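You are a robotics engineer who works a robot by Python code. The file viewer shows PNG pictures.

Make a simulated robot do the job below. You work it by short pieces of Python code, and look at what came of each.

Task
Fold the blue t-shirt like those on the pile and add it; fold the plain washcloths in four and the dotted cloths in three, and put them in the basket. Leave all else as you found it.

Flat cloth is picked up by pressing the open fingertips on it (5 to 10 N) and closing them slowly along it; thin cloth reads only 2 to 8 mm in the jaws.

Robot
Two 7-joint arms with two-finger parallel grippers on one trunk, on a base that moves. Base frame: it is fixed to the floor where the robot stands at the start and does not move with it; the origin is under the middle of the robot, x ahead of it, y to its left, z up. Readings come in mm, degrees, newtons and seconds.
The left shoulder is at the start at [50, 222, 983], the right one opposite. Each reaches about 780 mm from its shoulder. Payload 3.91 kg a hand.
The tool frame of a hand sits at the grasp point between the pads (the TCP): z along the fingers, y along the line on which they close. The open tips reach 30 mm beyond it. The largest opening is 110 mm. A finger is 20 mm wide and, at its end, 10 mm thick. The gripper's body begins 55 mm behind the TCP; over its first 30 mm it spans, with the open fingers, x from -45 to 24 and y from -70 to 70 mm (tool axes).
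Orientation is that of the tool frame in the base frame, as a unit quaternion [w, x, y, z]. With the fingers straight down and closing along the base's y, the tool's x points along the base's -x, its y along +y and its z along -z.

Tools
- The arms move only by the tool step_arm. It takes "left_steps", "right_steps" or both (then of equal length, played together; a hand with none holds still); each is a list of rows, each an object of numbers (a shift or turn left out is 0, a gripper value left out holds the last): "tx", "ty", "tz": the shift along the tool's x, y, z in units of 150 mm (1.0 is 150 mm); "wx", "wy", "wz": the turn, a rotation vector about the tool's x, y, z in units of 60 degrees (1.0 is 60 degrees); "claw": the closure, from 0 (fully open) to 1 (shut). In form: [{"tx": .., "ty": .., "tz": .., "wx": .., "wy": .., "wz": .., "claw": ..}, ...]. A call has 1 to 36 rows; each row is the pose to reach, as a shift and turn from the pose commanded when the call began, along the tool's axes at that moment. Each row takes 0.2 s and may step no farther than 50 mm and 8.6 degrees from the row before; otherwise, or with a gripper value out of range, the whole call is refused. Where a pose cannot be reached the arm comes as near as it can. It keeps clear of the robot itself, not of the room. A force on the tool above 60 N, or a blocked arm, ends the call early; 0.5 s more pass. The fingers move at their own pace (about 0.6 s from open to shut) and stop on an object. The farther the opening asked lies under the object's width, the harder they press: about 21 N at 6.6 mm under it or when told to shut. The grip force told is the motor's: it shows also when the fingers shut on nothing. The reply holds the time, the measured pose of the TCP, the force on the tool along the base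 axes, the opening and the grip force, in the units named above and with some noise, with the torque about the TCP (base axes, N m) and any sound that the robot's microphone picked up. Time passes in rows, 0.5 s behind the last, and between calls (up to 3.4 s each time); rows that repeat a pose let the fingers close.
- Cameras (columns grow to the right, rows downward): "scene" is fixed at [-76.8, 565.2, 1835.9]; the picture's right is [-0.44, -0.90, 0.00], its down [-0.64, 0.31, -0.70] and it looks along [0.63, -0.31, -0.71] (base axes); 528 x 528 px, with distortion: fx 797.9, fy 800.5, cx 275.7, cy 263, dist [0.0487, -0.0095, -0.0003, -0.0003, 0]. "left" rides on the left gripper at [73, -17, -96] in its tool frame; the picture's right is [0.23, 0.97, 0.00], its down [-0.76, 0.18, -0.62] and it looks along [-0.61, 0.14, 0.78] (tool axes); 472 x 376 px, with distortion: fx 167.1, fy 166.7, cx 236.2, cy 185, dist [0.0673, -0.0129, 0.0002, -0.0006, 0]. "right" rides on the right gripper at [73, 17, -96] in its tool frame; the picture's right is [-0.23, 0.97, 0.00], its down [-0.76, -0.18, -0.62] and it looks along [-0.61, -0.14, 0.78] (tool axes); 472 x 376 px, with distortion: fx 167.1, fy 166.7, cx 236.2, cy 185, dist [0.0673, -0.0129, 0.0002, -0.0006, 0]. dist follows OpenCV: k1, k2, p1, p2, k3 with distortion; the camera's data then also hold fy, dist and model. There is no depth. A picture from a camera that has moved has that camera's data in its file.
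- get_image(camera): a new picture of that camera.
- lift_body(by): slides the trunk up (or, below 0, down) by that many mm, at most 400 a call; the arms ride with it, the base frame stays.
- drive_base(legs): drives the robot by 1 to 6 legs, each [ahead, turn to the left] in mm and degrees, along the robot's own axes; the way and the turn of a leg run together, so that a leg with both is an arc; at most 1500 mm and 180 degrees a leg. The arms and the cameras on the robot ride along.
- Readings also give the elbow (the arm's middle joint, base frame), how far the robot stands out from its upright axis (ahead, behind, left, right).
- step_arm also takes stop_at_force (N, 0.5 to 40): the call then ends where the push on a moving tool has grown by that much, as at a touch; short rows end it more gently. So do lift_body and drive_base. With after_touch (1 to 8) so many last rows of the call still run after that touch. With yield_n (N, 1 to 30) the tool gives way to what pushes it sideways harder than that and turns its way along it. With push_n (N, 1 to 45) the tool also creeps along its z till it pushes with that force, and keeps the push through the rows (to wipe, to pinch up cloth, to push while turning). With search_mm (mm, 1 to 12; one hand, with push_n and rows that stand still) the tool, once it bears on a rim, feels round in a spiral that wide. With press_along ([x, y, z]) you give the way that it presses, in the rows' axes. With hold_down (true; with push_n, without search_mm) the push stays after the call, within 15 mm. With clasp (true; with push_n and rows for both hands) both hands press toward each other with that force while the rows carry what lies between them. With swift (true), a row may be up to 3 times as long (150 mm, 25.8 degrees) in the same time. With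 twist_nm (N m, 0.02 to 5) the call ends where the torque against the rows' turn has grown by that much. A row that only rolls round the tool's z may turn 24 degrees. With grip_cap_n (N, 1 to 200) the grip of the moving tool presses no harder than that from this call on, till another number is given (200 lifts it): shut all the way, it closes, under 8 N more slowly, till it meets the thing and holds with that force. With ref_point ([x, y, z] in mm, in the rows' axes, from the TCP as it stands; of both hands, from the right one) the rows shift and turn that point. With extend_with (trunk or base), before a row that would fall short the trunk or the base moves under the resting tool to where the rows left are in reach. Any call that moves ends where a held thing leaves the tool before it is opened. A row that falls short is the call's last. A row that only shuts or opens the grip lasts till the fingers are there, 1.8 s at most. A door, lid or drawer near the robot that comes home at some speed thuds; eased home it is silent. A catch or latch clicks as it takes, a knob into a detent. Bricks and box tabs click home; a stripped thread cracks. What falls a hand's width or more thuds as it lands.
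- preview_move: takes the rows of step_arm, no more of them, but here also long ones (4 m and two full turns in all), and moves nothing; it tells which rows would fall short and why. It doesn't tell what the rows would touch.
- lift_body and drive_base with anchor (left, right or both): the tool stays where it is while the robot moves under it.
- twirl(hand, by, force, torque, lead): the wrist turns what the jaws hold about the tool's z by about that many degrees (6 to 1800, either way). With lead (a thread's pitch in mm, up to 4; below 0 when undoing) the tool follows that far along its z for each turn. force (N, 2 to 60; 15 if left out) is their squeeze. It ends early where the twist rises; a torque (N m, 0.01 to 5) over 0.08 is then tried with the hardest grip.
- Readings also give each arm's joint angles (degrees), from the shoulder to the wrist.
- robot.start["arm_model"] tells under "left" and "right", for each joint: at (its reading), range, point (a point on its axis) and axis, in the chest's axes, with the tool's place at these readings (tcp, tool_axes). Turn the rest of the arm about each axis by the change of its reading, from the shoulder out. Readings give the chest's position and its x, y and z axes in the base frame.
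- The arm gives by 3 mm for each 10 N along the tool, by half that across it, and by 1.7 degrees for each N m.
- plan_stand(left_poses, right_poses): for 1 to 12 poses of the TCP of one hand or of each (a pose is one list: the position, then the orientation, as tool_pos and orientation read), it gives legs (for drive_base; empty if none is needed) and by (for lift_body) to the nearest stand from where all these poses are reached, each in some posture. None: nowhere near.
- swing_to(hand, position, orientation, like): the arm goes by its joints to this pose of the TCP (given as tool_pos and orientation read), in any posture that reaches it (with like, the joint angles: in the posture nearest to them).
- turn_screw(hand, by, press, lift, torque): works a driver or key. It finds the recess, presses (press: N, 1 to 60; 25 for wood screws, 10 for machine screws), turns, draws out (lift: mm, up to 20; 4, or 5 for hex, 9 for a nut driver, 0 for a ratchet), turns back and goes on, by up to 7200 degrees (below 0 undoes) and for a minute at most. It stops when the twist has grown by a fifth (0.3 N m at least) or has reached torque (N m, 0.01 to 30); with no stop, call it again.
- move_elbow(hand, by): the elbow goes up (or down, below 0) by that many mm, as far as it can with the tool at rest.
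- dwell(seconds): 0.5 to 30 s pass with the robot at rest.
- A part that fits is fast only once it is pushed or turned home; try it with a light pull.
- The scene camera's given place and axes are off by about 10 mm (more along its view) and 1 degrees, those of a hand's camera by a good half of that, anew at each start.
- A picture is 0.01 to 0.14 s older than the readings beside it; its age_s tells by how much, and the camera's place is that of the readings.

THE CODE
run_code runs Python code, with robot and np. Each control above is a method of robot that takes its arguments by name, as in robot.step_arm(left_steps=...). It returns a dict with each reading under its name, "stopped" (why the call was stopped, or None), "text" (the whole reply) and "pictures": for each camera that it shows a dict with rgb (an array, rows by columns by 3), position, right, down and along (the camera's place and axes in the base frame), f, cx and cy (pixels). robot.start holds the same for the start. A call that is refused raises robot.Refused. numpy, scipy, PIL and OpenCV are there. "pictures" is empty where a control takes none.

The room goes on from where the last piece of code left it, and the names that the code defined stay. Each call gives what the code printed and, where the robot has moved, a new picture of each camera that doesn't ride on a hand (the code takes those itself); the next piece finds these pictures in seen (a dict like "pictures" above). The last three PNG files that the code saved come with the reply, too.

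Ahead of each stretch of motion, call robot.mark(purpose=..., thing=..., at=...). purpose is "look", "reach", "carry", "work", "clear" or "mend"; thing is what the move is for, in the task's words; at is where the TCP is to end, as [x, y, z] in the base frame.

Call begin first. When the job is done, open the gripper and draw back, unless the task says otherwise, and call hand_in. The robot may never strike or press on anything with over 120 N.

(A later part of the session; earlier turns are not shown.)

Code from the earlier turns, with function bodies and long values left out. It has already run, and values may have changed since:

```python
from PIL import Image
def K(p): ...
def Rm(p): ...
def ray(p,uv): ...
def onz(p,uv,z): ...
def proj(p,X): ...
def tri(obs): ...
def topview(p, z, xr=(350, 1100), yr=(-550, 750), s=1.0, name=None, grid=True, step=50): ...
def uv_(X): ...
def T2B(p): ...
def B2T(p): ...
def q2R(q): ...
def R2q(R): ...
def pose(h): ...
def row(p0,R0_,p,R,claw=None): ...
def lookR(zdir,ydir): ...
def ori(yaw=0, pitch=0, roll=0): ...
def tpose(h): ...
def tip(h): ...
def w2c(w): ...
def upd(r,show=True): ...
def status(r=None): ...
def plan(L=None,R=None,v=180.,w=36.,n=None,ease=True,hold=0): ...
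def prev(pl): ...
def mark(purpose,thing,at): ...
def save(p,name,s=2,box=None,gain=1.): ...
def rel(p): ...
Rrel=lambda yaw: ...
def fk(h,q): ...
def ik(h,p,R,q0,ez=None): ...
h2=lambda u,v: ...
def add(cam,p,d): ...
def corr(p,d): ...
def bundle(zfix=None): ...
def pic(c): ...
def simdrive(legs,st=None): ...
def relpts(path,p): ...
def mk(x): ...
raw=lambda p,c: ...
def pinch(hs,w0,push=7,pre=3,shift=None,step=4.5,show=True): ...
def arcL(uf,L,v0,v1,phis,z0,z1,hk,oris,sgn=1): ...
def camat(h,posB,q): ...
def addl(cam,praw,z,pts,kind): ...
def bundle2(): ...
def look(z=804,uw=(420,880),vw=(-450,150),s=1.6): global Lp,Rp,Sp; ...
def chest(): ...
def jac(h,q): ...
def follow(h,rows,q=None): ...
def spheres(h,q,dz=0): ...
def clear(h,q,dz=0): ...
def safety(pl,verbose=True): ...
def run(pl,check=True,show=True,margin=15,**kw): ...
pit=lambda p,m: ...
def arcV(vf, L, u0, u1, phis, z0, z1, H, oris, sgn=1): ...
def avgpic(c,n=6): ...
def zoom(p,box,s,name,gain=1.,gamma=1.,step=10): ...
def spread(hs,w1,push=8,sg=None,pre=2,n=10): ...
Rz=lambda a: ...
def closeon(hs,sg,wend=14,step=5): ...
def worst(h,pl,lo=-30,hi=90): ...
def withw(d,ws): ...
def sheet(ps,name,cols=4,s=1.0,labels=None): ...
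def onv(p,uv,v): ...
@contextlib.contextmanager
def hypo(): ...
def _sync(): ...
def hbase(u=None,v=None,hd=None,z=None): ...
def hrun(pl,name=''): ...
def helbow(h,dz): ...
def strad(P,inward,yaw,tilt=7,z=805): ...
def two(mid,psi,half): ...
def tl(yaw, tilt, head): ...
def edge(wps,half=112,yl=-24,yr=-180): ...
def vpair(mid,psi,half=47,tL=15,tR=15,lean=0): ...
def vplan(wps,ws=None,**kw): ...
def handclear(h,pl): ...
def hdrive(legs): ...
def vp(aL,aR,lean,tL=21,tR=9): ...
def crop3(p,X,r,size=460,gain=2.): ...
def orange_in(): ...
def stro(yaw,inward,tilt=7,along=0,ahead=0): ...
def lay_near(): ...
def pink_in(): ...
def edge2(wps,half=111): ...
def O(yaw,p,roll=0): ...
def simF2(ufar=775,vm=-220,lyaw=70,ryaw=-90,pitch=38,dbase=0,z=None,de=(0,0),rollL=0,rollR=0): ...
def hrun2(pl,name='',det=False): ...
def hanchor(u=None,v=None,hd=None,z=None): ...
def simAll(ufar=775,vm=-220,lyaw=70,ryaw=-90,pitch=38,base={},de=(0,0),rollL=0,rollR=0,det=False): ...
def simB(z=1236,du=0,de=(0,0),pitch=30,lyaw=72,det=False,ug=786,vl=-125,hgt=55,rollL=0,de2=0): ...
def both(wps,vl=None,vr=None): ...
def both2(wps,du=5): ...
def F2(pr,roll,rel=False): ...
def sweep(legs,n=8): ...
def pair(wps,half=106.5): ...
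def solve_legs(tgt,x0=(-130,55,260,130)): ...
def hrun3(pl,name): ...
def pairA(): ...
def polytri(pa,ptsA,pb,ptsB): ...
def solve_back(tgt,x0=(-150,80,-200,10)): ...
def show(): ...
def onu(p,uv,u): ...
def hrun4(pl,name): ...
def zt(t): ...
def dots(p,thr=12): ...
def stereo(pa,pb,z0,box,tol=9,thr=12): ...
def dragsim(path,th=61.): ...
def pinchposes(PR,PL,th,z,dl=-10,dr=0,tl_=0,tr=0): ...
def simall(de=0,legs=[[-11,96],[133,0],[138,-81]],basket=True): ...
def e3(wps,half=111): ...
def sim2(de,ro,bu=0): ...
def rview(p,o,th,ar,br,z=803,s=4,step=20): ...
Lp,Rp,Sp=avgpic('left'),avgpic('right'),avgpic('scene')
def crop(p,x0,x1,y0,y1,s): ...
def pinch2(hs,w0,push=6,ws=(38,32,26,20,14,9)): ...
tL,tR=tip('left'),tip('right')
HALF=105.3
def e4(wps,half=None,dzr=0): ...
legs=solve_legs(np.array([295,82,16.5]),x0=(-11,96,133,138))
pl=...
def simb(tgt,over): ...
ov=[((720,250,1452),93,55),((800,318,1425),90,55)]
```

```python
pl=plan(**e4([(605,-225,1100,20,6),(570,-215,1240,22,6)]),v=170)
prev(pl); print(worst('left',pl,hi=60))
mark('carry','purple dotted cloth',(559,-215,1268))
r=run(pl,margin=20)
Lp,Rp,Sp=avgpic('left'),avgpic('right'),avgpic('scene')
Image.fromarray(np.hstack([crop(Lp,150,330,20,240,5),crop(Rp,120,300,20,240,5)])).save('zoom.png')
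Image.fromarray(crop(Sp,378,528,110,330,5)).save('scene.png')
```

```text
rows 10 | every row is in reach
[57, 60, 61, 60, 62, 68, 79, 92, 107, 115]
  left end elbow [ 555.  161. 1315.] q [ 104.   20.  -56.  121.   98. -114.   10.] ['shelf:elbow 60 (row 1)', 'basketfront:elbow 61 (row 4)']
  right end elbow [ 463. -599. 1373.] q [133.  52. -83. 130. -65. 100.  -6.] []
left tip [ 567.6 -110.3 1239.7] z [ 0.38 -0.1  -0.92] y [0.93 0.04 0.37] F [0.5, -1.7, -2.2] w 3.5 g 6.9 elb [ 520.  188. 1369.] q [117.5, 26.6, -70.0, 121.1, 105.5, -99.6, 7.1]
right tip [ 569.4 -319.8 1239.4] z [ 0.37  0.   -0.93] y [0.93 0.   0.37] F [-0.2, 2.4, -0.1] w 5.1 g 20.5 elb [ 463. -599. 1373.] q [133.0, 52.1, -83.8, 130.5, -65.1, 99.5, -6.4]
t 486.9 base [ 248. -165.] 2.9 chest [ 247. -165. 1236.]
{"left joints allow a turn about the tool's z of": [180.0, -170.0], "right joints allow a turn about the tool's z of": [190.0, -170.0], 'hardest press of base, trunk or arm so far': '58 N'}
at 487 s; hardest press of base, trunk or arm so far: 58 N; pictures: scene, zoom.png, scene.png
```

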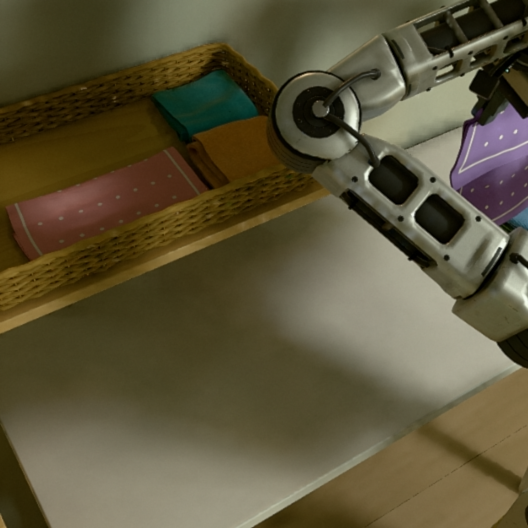

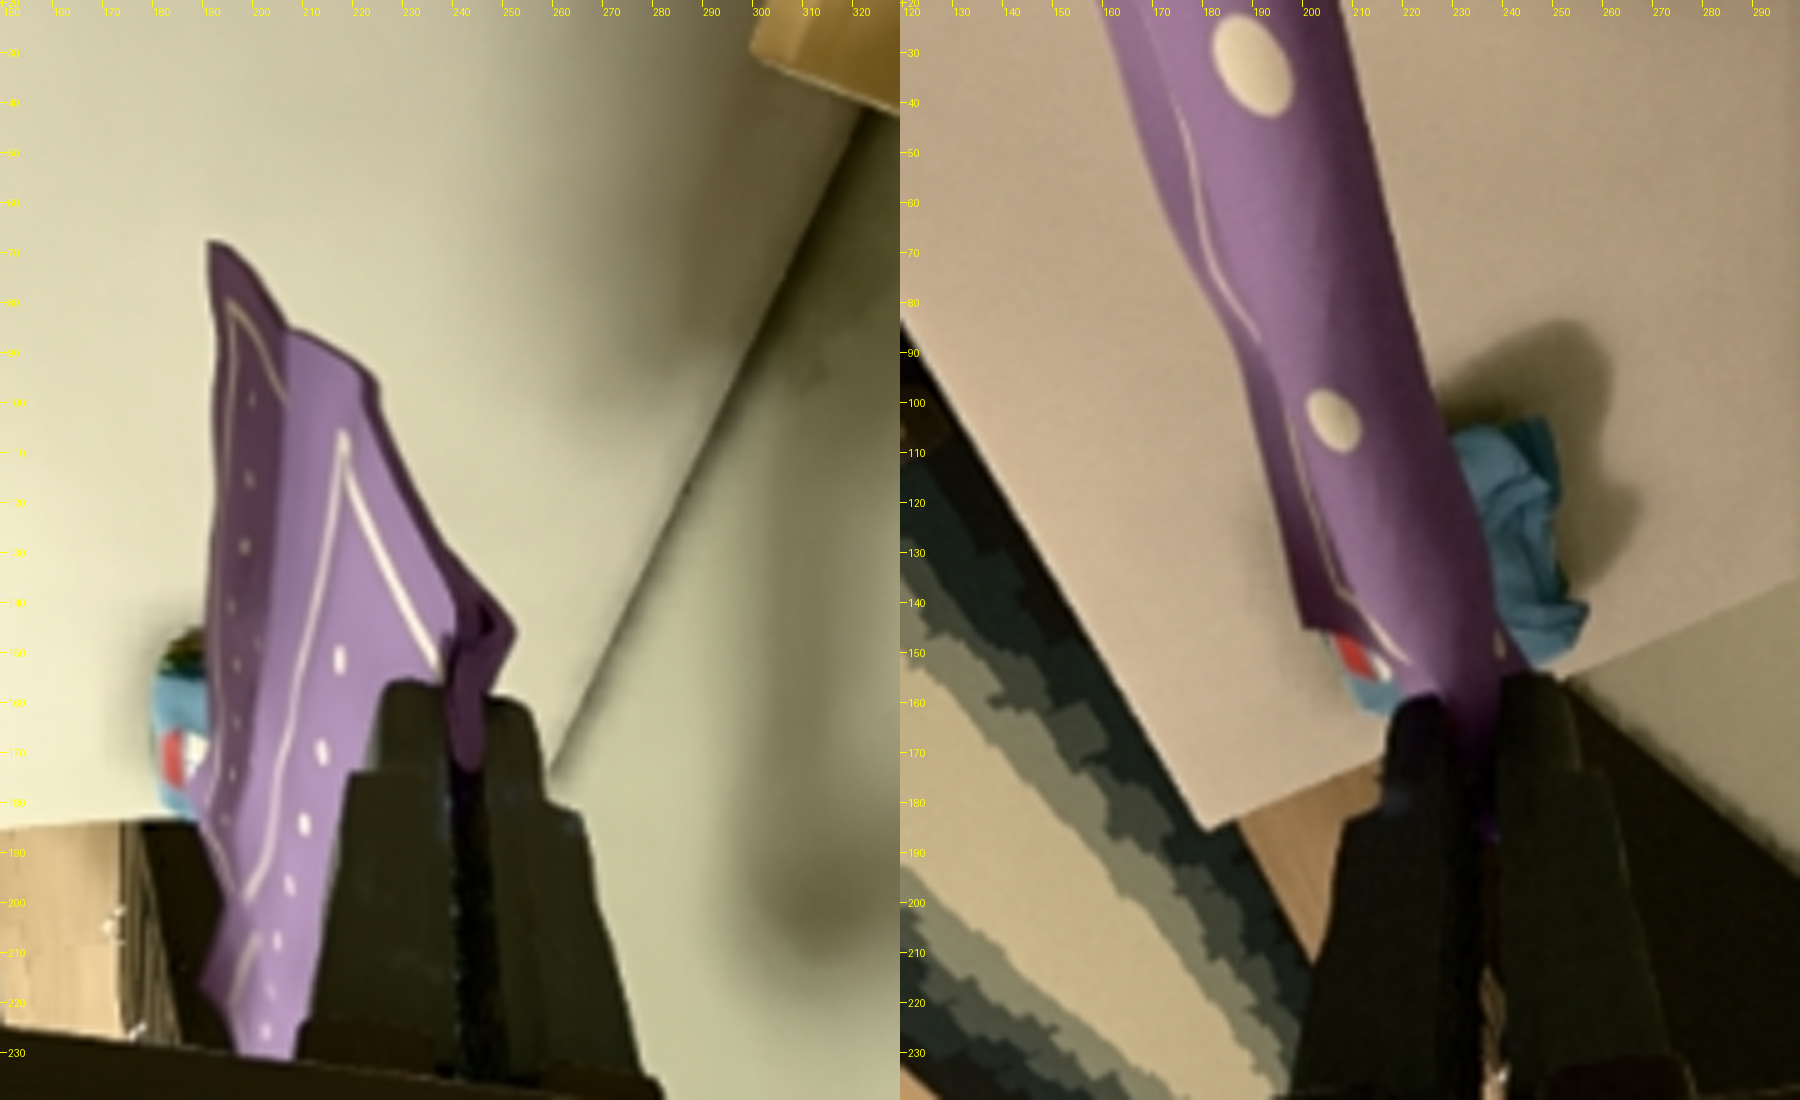

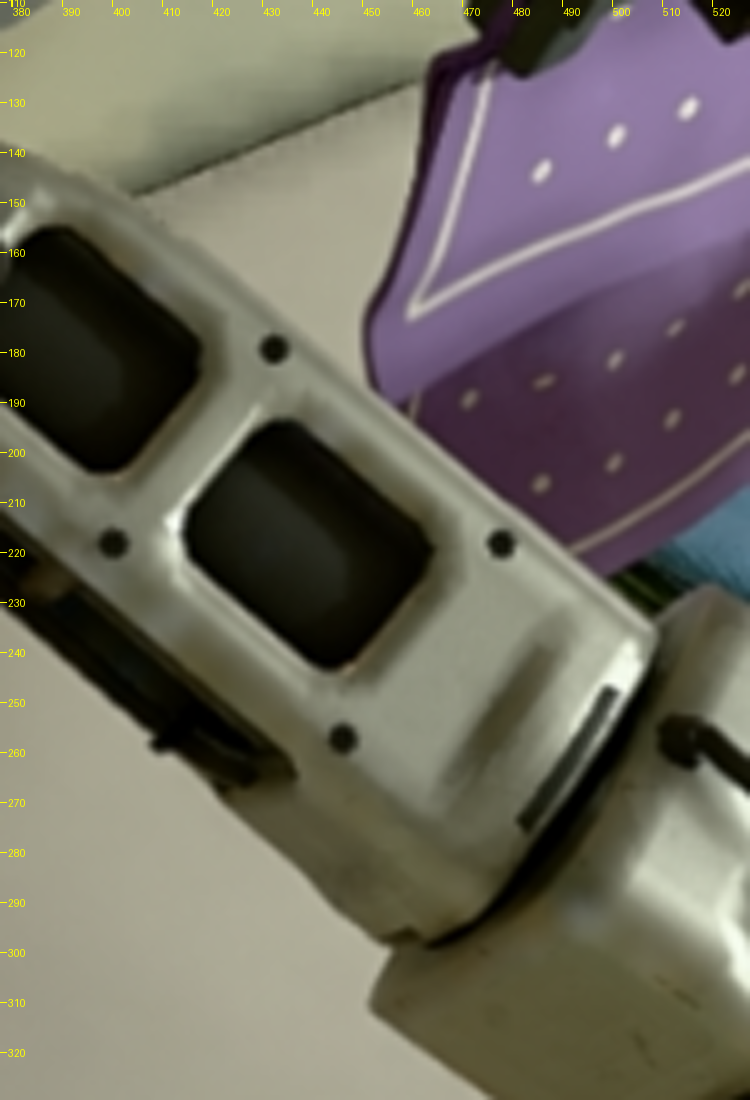

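```python
legs=solve_legs(np.array([300,50,15]),x0=(-19,96,107,160)); print(legs)
with hypo(): sweep(legs); mm=(tpose('left')[0]+tpose('right')[0])/2
mark('carry','purple dotted cloth',mm)
r=upd(robot.drive_base(legs=legs)); print(r['stopped'])
Lp,Rp,Sp=avgpic('left'),avgpic('right'),avgpic('scene')
Image.fromarray(np.hstack([Lp['rgb'],Rp['rgb']])).resize((1888,752),Image.BICUBIC).save('hands.png')
Image.fromarray(Sp['rgb']).resize((1056,1056),Image.BICUBIC).save('scene.png')
```

```text
[[-19.6, 95.9], [106.7, 0.0], [160.3, -83.8]]
  path [(np.float64(247.0), np.float64(-165.0), np.float64(3.0)), (np.float64(241.0), np.float64(-167.0), np.float64(36.0)), (np.float64(236.0), np.float64(-173.0), np.float64(75.0)), (np.float64(234.0), np.float64(-168.0), np.float64(99.0)), (np.float64(228.0), np.float64(-125.0), np.float64(99.0)), (np.float64(222.0), np.float64(-88.0), np.float64(99.0)), (np.float64(221.0), np.float64(-33.0), np.float64(78.0)), (np.float64(246.0), np.float64(17.0), np.float64(49.0)), (np.float64(300.0), np.float64(50.0), np.float64(15.0))] end [300.  50.  15.]
   {'shelf': (96, 'right', 'tip'), 'basketfront': (42, 'right', 'tip'), 'bed': (81, 'left', 'elbow'), 'bfront': (47, 'right', 'tip'), 'bright': (48, 'right', 'tip')}
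left tip [ 618.4  156.8 1239.3] z [ 0.39 -0.03 -0.92] y [0.9  0.19 0.38] F [1.7, -0.1, -0.7] w 3.5 g 7.1 elb [ 521.  442. 1369.] q [117.5, 26.5, -70.1, 121.3, 105.2, -99.9, 7.1]
right tip [ 655.2  -49.4 1238.9] z [ 0.37  0.06 -0.93] y [0.91 0.16 0.37] F [0.3, 1.4, -0.5] w 4.8 g 21.2 elb [ 597. -342. 1373.] q [132.9, 51.9, -83.7, 130.7, -65.4, 99.6, -6.4]
t 496.5 base [313.  51.] 12.5 chest [ 311.   49. 1236.]
{'hardest press of base, trunk or arm so far': '58 N'}
None
at 497 s; hardest press of base, trunk or arm so far: 58 N; pictures: scene, hands.png, scene.png
```

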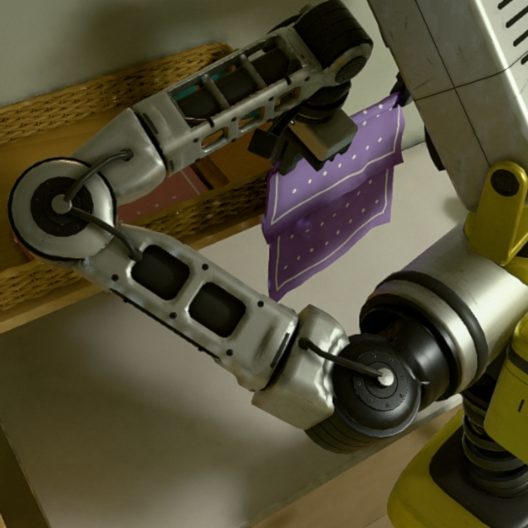

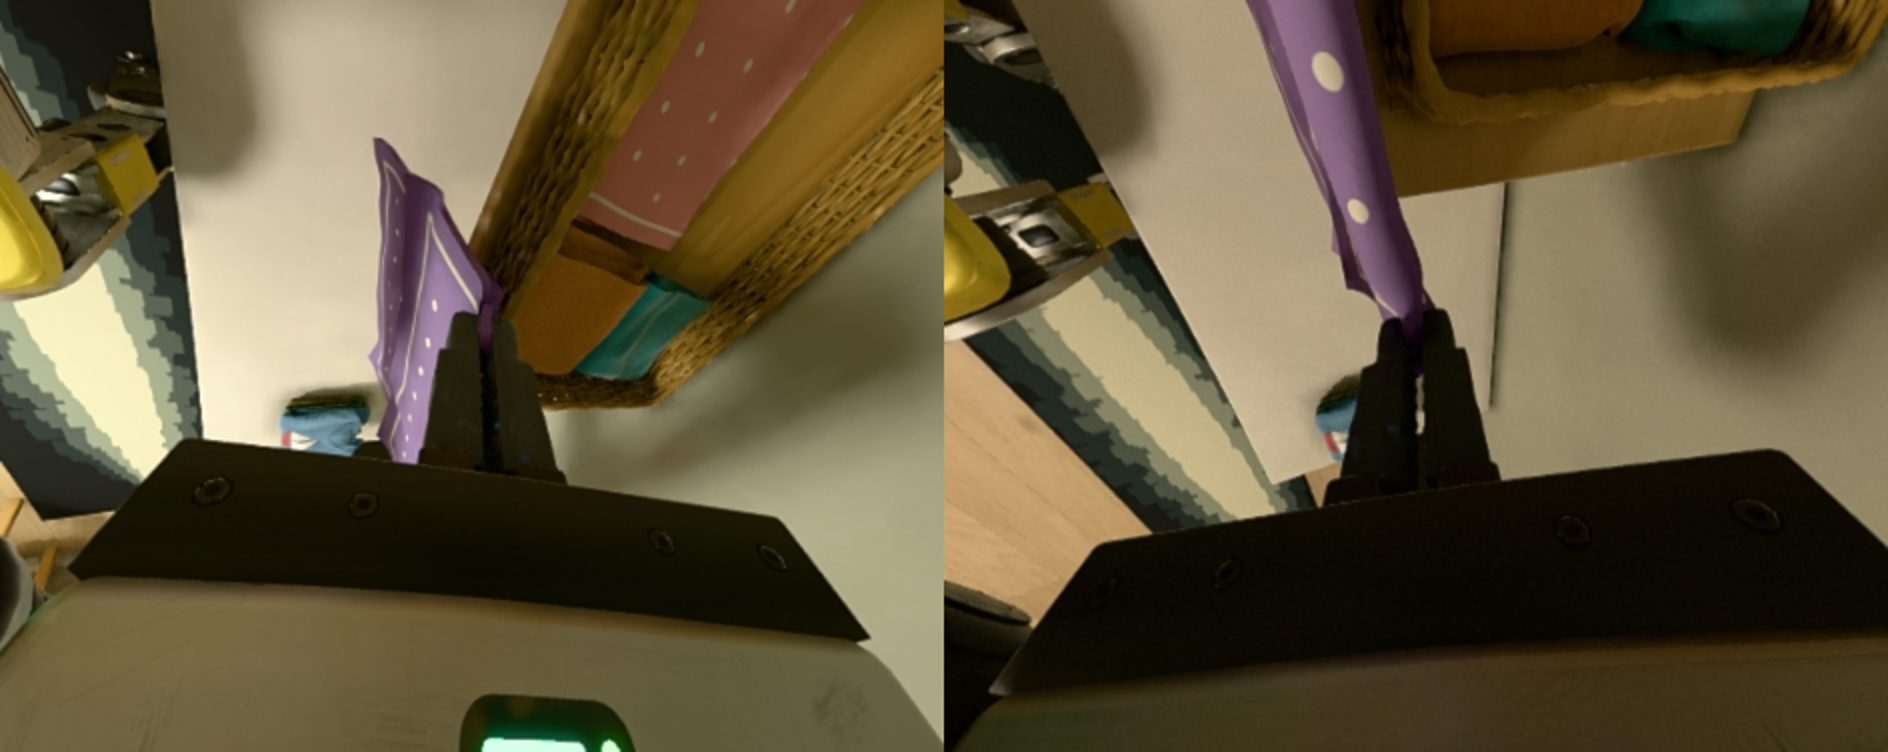

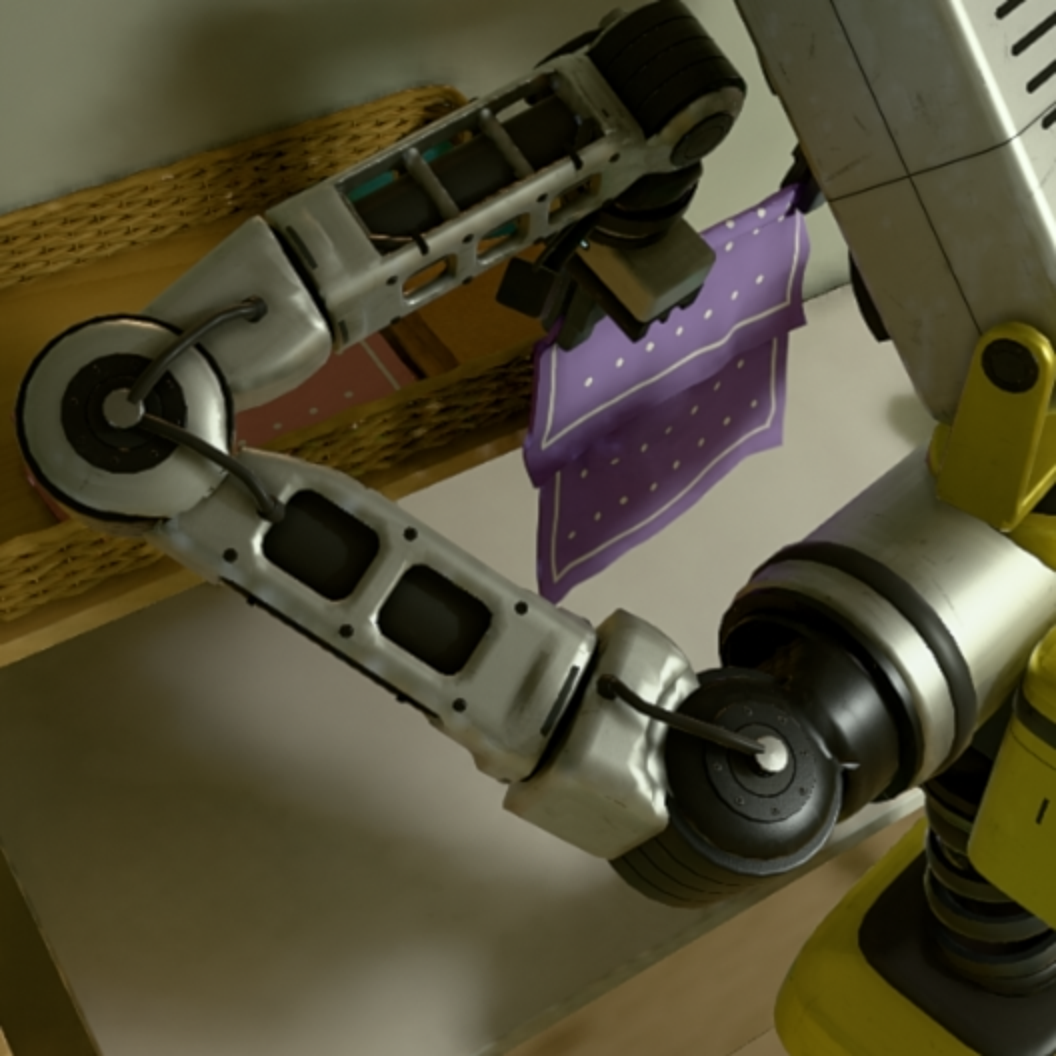

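```python
print('C left',tri([(Lp,(187,68.8)),(Sp,(277.5,301.5))]))
print('C right',tri([(Lp,(184.5,178.5)),(Sp,(390.5,221.8))]), tri([(Rp,(193.5,125)),(Sp,(390.5,221.8))]))
print('A left',tri([(Lp,(204,86)),(Sp,(266.5,244))]))
print('A right',tri([(Rp,(200.3,143.8)),(Sp,(402.8,161.3))]))
Image.fromarray(np.hstack([crop(Lp,160,260,55,235,6),crop(Rp,170,260,40,220,6),crop(Sp,350,430,70,250,6)])).save('zoom.png')
a=np.hstack([np.array(topview(p,z,(660,1020),(-20,330),2.4)) for p,z in ((Lp,1128),(Lp,1181))]); Image.fromarray(a).save('tops.png')
print('wall',onz(Rp,((1505-944)/2,195/2),801),onz(Rp,((1491-944)/2,400/2),801),'shelf corner',onz(Rp,((1738-944)/2,143/2),1121))
```

```text
C left (array([ 611. ,  164.4, 1015.3]), [np.float64(1.0), np.float64(1.0)])
C right (array([ 657.6,  -71. , 1011.7]), [np.float64(0.4), np.float64(0.4)]) (array([ 654.1,  -68.2, 1015.2]), [np.float64(0.6), np.float64(0.6)])
A left (array([ 604.4,  182.2, 1138.9]), [np.float64(2.2), np.float64(2.2)])
A right (array([ 641.8,  -61.6, 1140.6]), [np.float64(0.2), np.float64(0.2)])
wall [990.06201355 -83.74293231 801.        ] [ 993.58364031 -546.61616605  801.        ] shelf corner [ 998.81034461  -18.63978116 1121.        ]
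at 497 s; hardest press of base, trunk or arm so far: 58 N; pictures: zoom.png, tops.png
```

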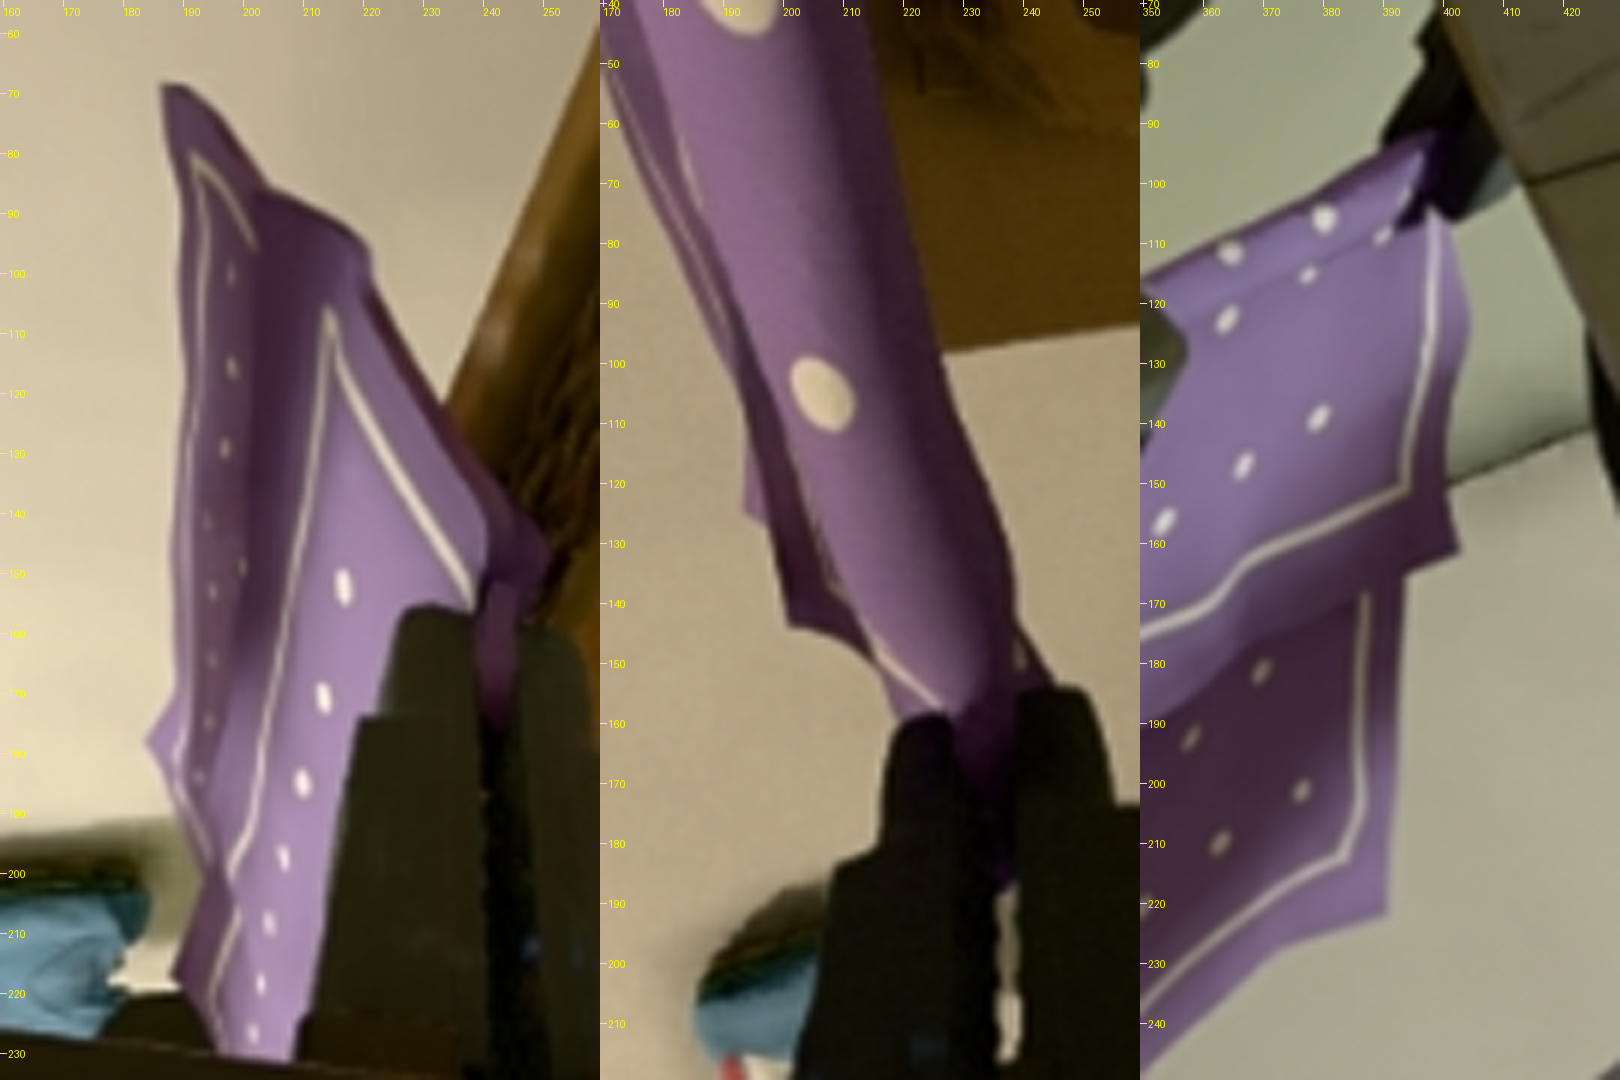

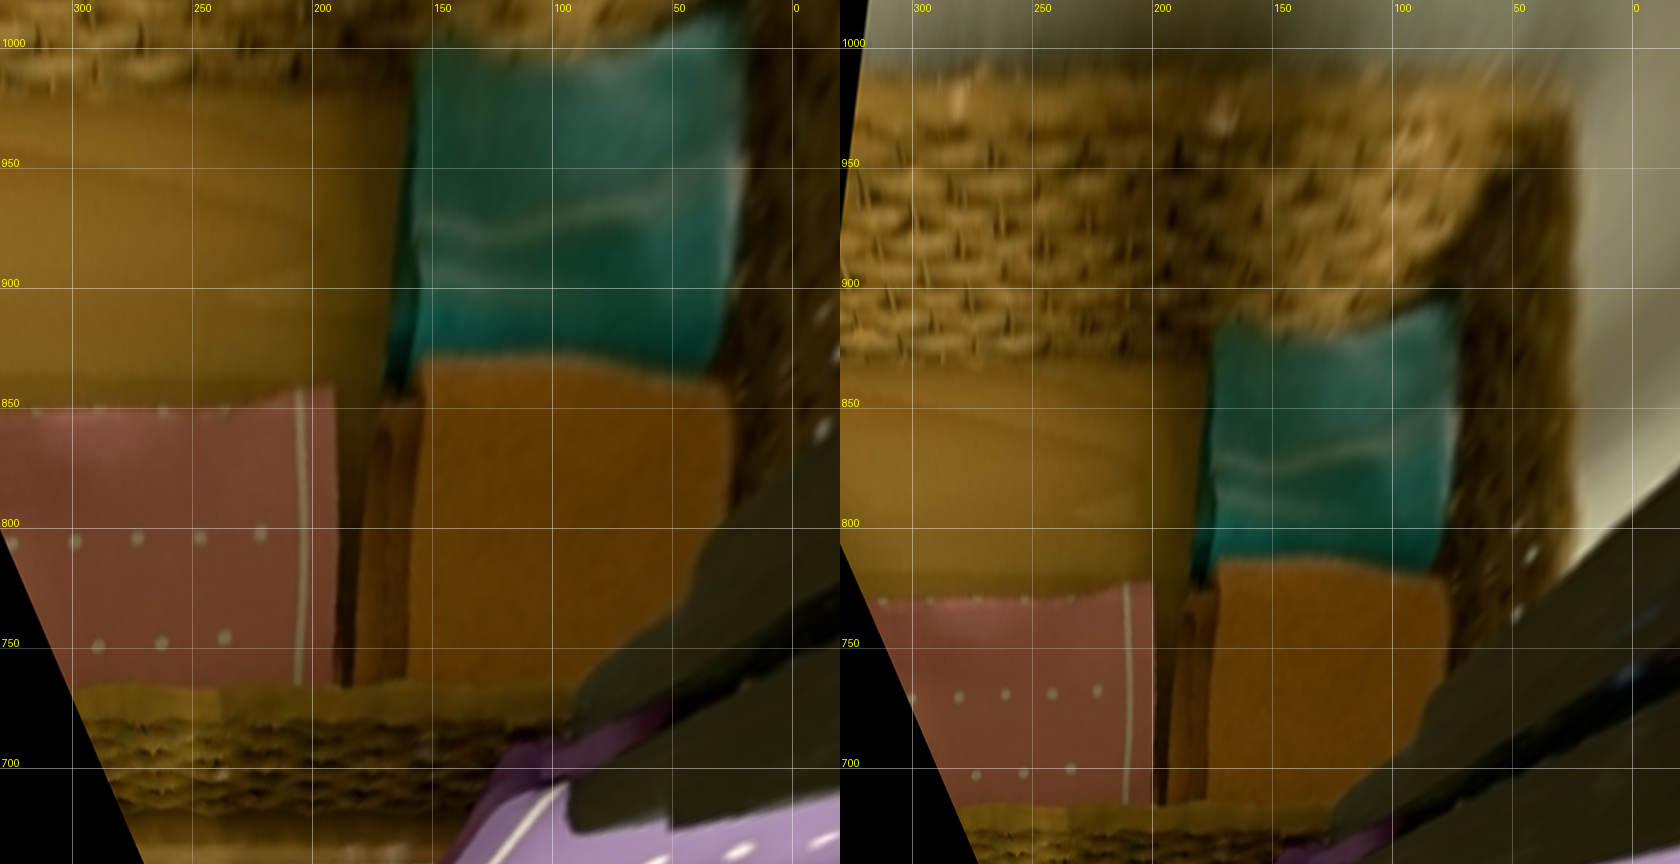

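```python
m=(tip('left')+tip('right'))/2; d=tip('left')-tip('right'); HALF=np.linalg.norm(d)/2+.3; print(m,HALF)
wp=[((m[0]+3,m[1]+45,1385),98,42,None,2),((700,215,1432),93,54),((775,312,1402),90,56),((826,321,1369),90,56),((870,321,1345),90,56),((922,321,1299),90,56),((965,321,1246),90,56)]
pl=plan(**e3(wp,HALF),v=140,w=28)
prev(pl); safety(pl); handclear('left',pl); handclear('right',pl)
Q=follow('left',pl['left_steps']); print([int(clear('left',q)[0]['bed'][0]) for q in Q])
with hypo():
    hrun4(pl,'in')
    p2=plan(**e4([(966,321,1228,56),(950,321,1198,53),(920,321,1170,48),(890,321,1150,43),(869,321,1143,40)])); handclear('left',p2); handclear('right',p2)
    hrun4(p2,'roll')
```

```text
[ 636.81518386   53.72975942 1239.10581728] 105.02583131199796
rows 26 | left hand would fall short: row 2, 3, 4, 5, 6, 7, 8, 9, 10, 11, 12 (row 2: the arm would meet the robot's body; short by 21.0 mm and 2.0 degrees; another posture of the arm reaches the last pose; with extend_with the robot looks for a place from which the rows are in reach)
right hand would fall short: row 8, 9, 10, 11, 12, 13, 14, 15, 16, 17, 18, 19, 20, 21, 22, 23, 24, 25, 26 (row 8: the arm would meet the robot's body; short by 22.0 mm and 2.0 degrees; another posture of the arm reaches the last pose; with extend_with the robot looks for a place from which the rows are in reach)
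  left end elbow [ 521.  488. 1264.] q [ 95.  36. -71.  67.  68. -58. -71.] ['wall:hand 63 (row 26)', 'bed:elbow 20 (row 16)']
  right end elbow [ 656.  -43. 1358.] q [ 116.   -7. -109.   52. -110.   71.  -13.] ['wall:hand 63 (row 26)']
   left hand to basket {}
   right hand to basket {}
[116, 117, 115, 111, 106, 99, 91, 81, 69, 58, 47, 39, 32, 25, 21, 20, 21, 24, 29, 36, 42, 48, 55, 61, 67, 70]
in {'left': (0, 7, 6), 'right': (0, 4, 6)} {'left': {'wall': 63, 'bed': 20}, 'right': {'wall': 63}} [array([ 521.,  488., 1264.]), array([ 656.,  -43., 1358.])] [array([ 95.,  36., -71.,  67.,  68., -58., -71.]), array([ 116.,   -7., -109.,   52., -110.,   71.,  -13.])]
   left hand to basket {'front': (46, 6), 'far': (36, 2), 'left': (25, 5)}
   right hand to basket {'front': (46, 6), 'far': (36, 2)}
roll {'left': (0, 46, 6), 'right': (0, 15, 2)} {'left': {'shelf': 49, 'basketfront': 29, 'wall': 62, 'bed': 27}, 'right': {'shelf': 49, 'basketfront': 29, 'wall': 62}} [array([ 469.,  530., 1238.]), array([ 670.,  -65., 1345.])] [array([ 89.,  49., -74.,  88.,  71., -69., -63.]), array([ 113.,   -3., -106.,   72., -103.,   78.,   -1.])]
at 497 s; hardest press of base, trunk or arm so far: 58 N; pictures: scene
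```

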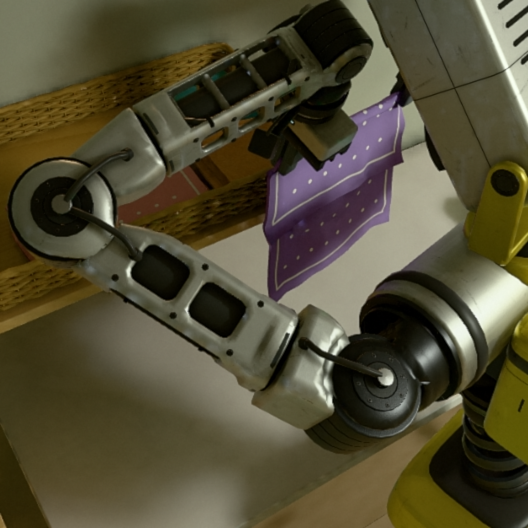

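```python
def tryp(wp,det=False):
    pl=plan(**e3(wp,HALF),v=140,w=28)
    t=robot.preview_move(**pl)['text']; print(len(pl['left_steps']),t[:420].replace('another posture of the arm reaches the last pose; with extend_with the robot looks for a place from which the rows are in reach',''))
    Q=follow('left',pl['left_steps']); print('  bed',min(int(clear('left',q)[0]['bed'][0]) for q in Q))
    with hypo(): print('  ',hrun2(pl))
    return pl
tail=lambda p:[((826,321,1369),90,p),((870,321,1345),90,p+3),((922,321,1299),90,p+8),((965,321,1246),90,p+12)]
for wp in [[((m[0]+8,m[1]+35,1370),98,24,None,4),((700,160,1428),95,32),((775,290,1402),91,38)]+tail(40),
           [((m[0]+15,m[1]+25,1370),97,22,None,4),((720,140,1428),94,30),((790,280,1398),91,36)]+tail(38),
           [((m[0]+20,m[1]+15,1350),96,22,None,4),((740,110,1415),93,32),((800,260,1398),91,38)]+tail(40)]:
    tryp(wp)
```

```text
25 left hand would fall short: row 2, 3, 4, 5, 6, 7, 8, 9, 10 (row 2: the arm would meet the robot's body; short by 12.0 mm and 0.0 degrees; )
  bed 59
   {'left': (0, 1, 6, 56), 'right': (0, 1, 6, 56)}
25 left hand would fall short: row 2, 3, 4, 5, 6, 7, 8, 9, 10 (row 2: the arm would meet the robot's body; short by 12.0 mm and 0.0 degrees; )
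  bed 66
   {'left': (0, 1, 6, 52), 'right': (0, 1, 6, 52)}
25 left hand would fall short: row 2, 3, 4, 5, 6, 7, 8, 9 (row 2: the arm would meet the robot's body; short by 8.0 mm and 0.0 degrees; )
  bed 61
   {'left': (0, 3, 6, 56), 'right': (0, 1, 6, 56)}
at 497 s; hardest press of base, trunk or arm so far: 58 N; pictures: scene
```

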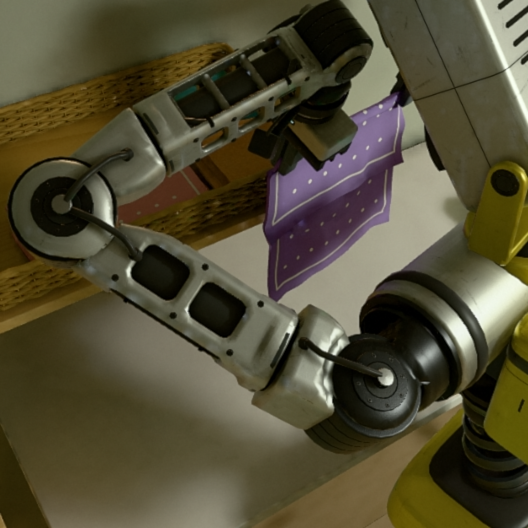

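```python
for wp in [[((m[0]+10,m[1]+90,1330),96,24,None,8),((700,220,1425),93,32,None,3),((780,300,1402),91,38)]+tail(40),
           [((m[0]+20,m[1]+30,1340),94,14,None,6),((720,150,1420),93,26,None,3),((790,285,1398),91,36)]+tail(40),
           [((m[0]+12,m[1]+30,1340),92,24,None,14),((720,150,1420),92,30,None,8),((790,285,1398),91,36)]+tail(40),
           [((m[0]+25,m[1]+70,1300),92,22,None,6),((720,190,1410),92,32,None,3),((790,295,1398),91,38)]+tail(40)]:
    tryp(wp)
```

```text
24 every row is in reach
  bed 59
   {'left': (0, 1, 6, 56), 'right': (0, 3, 6, 56)}
24 every row is in reach
  bed 61
   {'left': (0, 2, 6, 56), 'right': (0, 1, 6, 56)}
24 every row is in reach
  bed 62
   {'left': (0, 4, 6, 56), 'right': (0, 1, 6, 56)}
23 every row is in reach
  bed 62
   {'left': (0, 3, 6, 56), 'right': (0, 5, 6, 56)}
at 497 s; hardest press of base, trunk or arm so far: 58 N; pictures: scene
```

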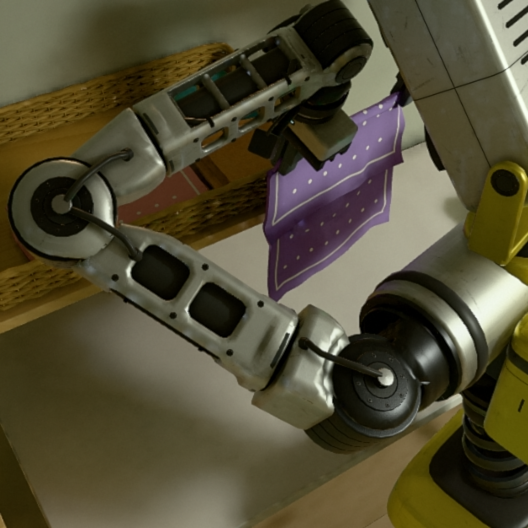

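```python
pl=tryp([((m[0]+5,m[1]+85,1325),96,24,None,8),((662,190,1410),94,28,None,6),((712,240,1427),93,32,None,3),((780,305,1400),91,38)]+tail(40))
assert prev(pl)
mark('carry','purple dotted cloth',(941,321,1264))
r=run(pl,margin=20)
Lp,Rp,Sp=avgpic('left'),avgpic('right'),avgpic('scene')
Image.fromarray(np.hstack([Lp['rgb'],Rp['rgb']])).resize((1888,752),Image.BICUBIC).save('hands.png')
Image.fromarray(Sp['rgb']).resize((1056,1056),Image.BICUBIC).save('scene.png')
a=np.hstack([np.array(topview(p,1130,(690,1020),(140,520),2.4)) for p in (Lp,Rp)]); Image.fromarray(a).save('tops.png')
```

```text
25 right hand would fall short: row 6, 7, 8, 9, 10 (row 6: the arm would meet the robot's body; short by 21.0 mm and 1.0 degrees; )
  bed 59
   {'left': (0, 1, 6, 56), 'right': (0, 2, 6, 56)}
rows 25 | right hand would fall short: row 6, 7, 8, 9, 10 (row 6: the arm would meet the robot's body; short by 21.0 mm and 1.0 degrees; another posture of the arm reaches the last pose; with extend_with the robot looks for a place from which the rows are in reach)
Traceback (most recent call last):
  File "code265", line 2, in <module>
    assert prev(pl)
           ~~~~^^^^
AssertionError
at 497 s; hardest press of base, trunk or arm so far: 58 N; pictures: scene
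```

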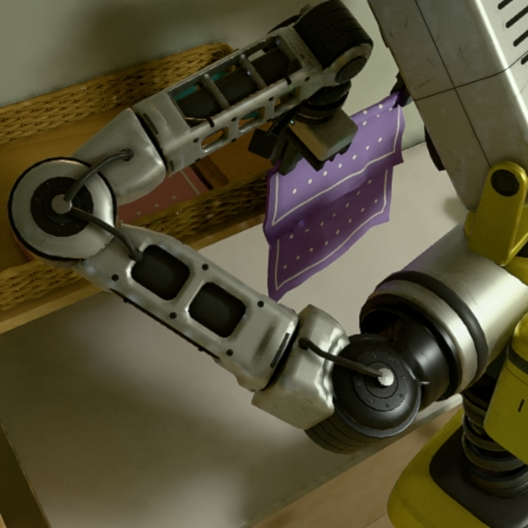

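```python
cands=[[((m[0]+8,m[1]+75,1330),96,21,None,8),((672,170,1410),95,23,None,6),((722,230,1426),93,29,None,3),((782,302,1400),91,37)]+tail(40),
       [((m[0]+10,m[1]+90,1330),96,24,None,8),((700,220,1425),93,32,None,3),((780,300,1402),91,38)]+tail(40)]
for wp in cands:
    pl=tryp(wp)
    if prev(pl): break
mark('carry','purple dotted cloth',(941,321,1264))
r=run(pl,margin=20)
Lp,Rp,Sp=avgpic('left'),avgpic('right'),avgpic('scene')
Image.fromarray(np.hstack([Lp['rgb'],Rp['rgb']])).resize((1888,752),Image.BICUBIC).save('hands.png')
Image.fromarray(Sp['rgb']).resize((1056,1056),Image.BICUBIC).save('scene.png')
a=np.hstack([np.array(topview(p,1130,(690,1020),(140,520),2.4)) for p in (Lp,Rp)]); Image.fromarray(a).save('tops.png')
```

```text
24 every row is in reach
  bed 59
   {'left': (0, 2, 6, 56), 'right': (0, 2, 6, 56)}
rows 24 | every row is in reach
  left end elbow [ 523.  480. 1291.] q [102.  35. -81.  62.  77. -58. -73.] ['wall:hand 56 (row 24)', 'bed:elbow 60 (row 16)']
  right end elbow [ 648.  -34. 1364.] q [ 118.  -10. -113.   46. -101.   70.  -18.] ['wall:hand 56 (row 24)']
left tip [ 965.   426.2 1245.7] z [ 0.79  0.   -0.62] y [0.62 0.   0.79] F [0.0, -3.4, -1.1] w 3.5 g 6.8 elb [ 517.  480. 1309.] q [106.5, 34.8, -90.9, 61.9, 82.8, -54.0, -71.1]
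right tip [ 965.6  215.9 1245.6] z [ 0.79 -0.   -0.62] y [0.62 0.   0.79] F [-0.7, 1.4, -0.9] w 4.7 g 20.8 elb [ 645.  -31. 1367.] q [118.5, -10.4, -115.3, 45.6, -97.6, 68.8, -18.3]
t 502.3 base [313.  51.] 12.5 chest [ 311.   49. 1237.]
{"left joints allow a turn about the tool's z of": [100.0, -240.0], "right joints allow a turn about the tool's z of": [190.0, -150.0], 'hardest press of base, trunk or arm so far': '58 N'}
at 503 s; hardest press of base, trunk or arm so far: 58 N; pictures: scene, hands.png, scene.png, tops.png
```

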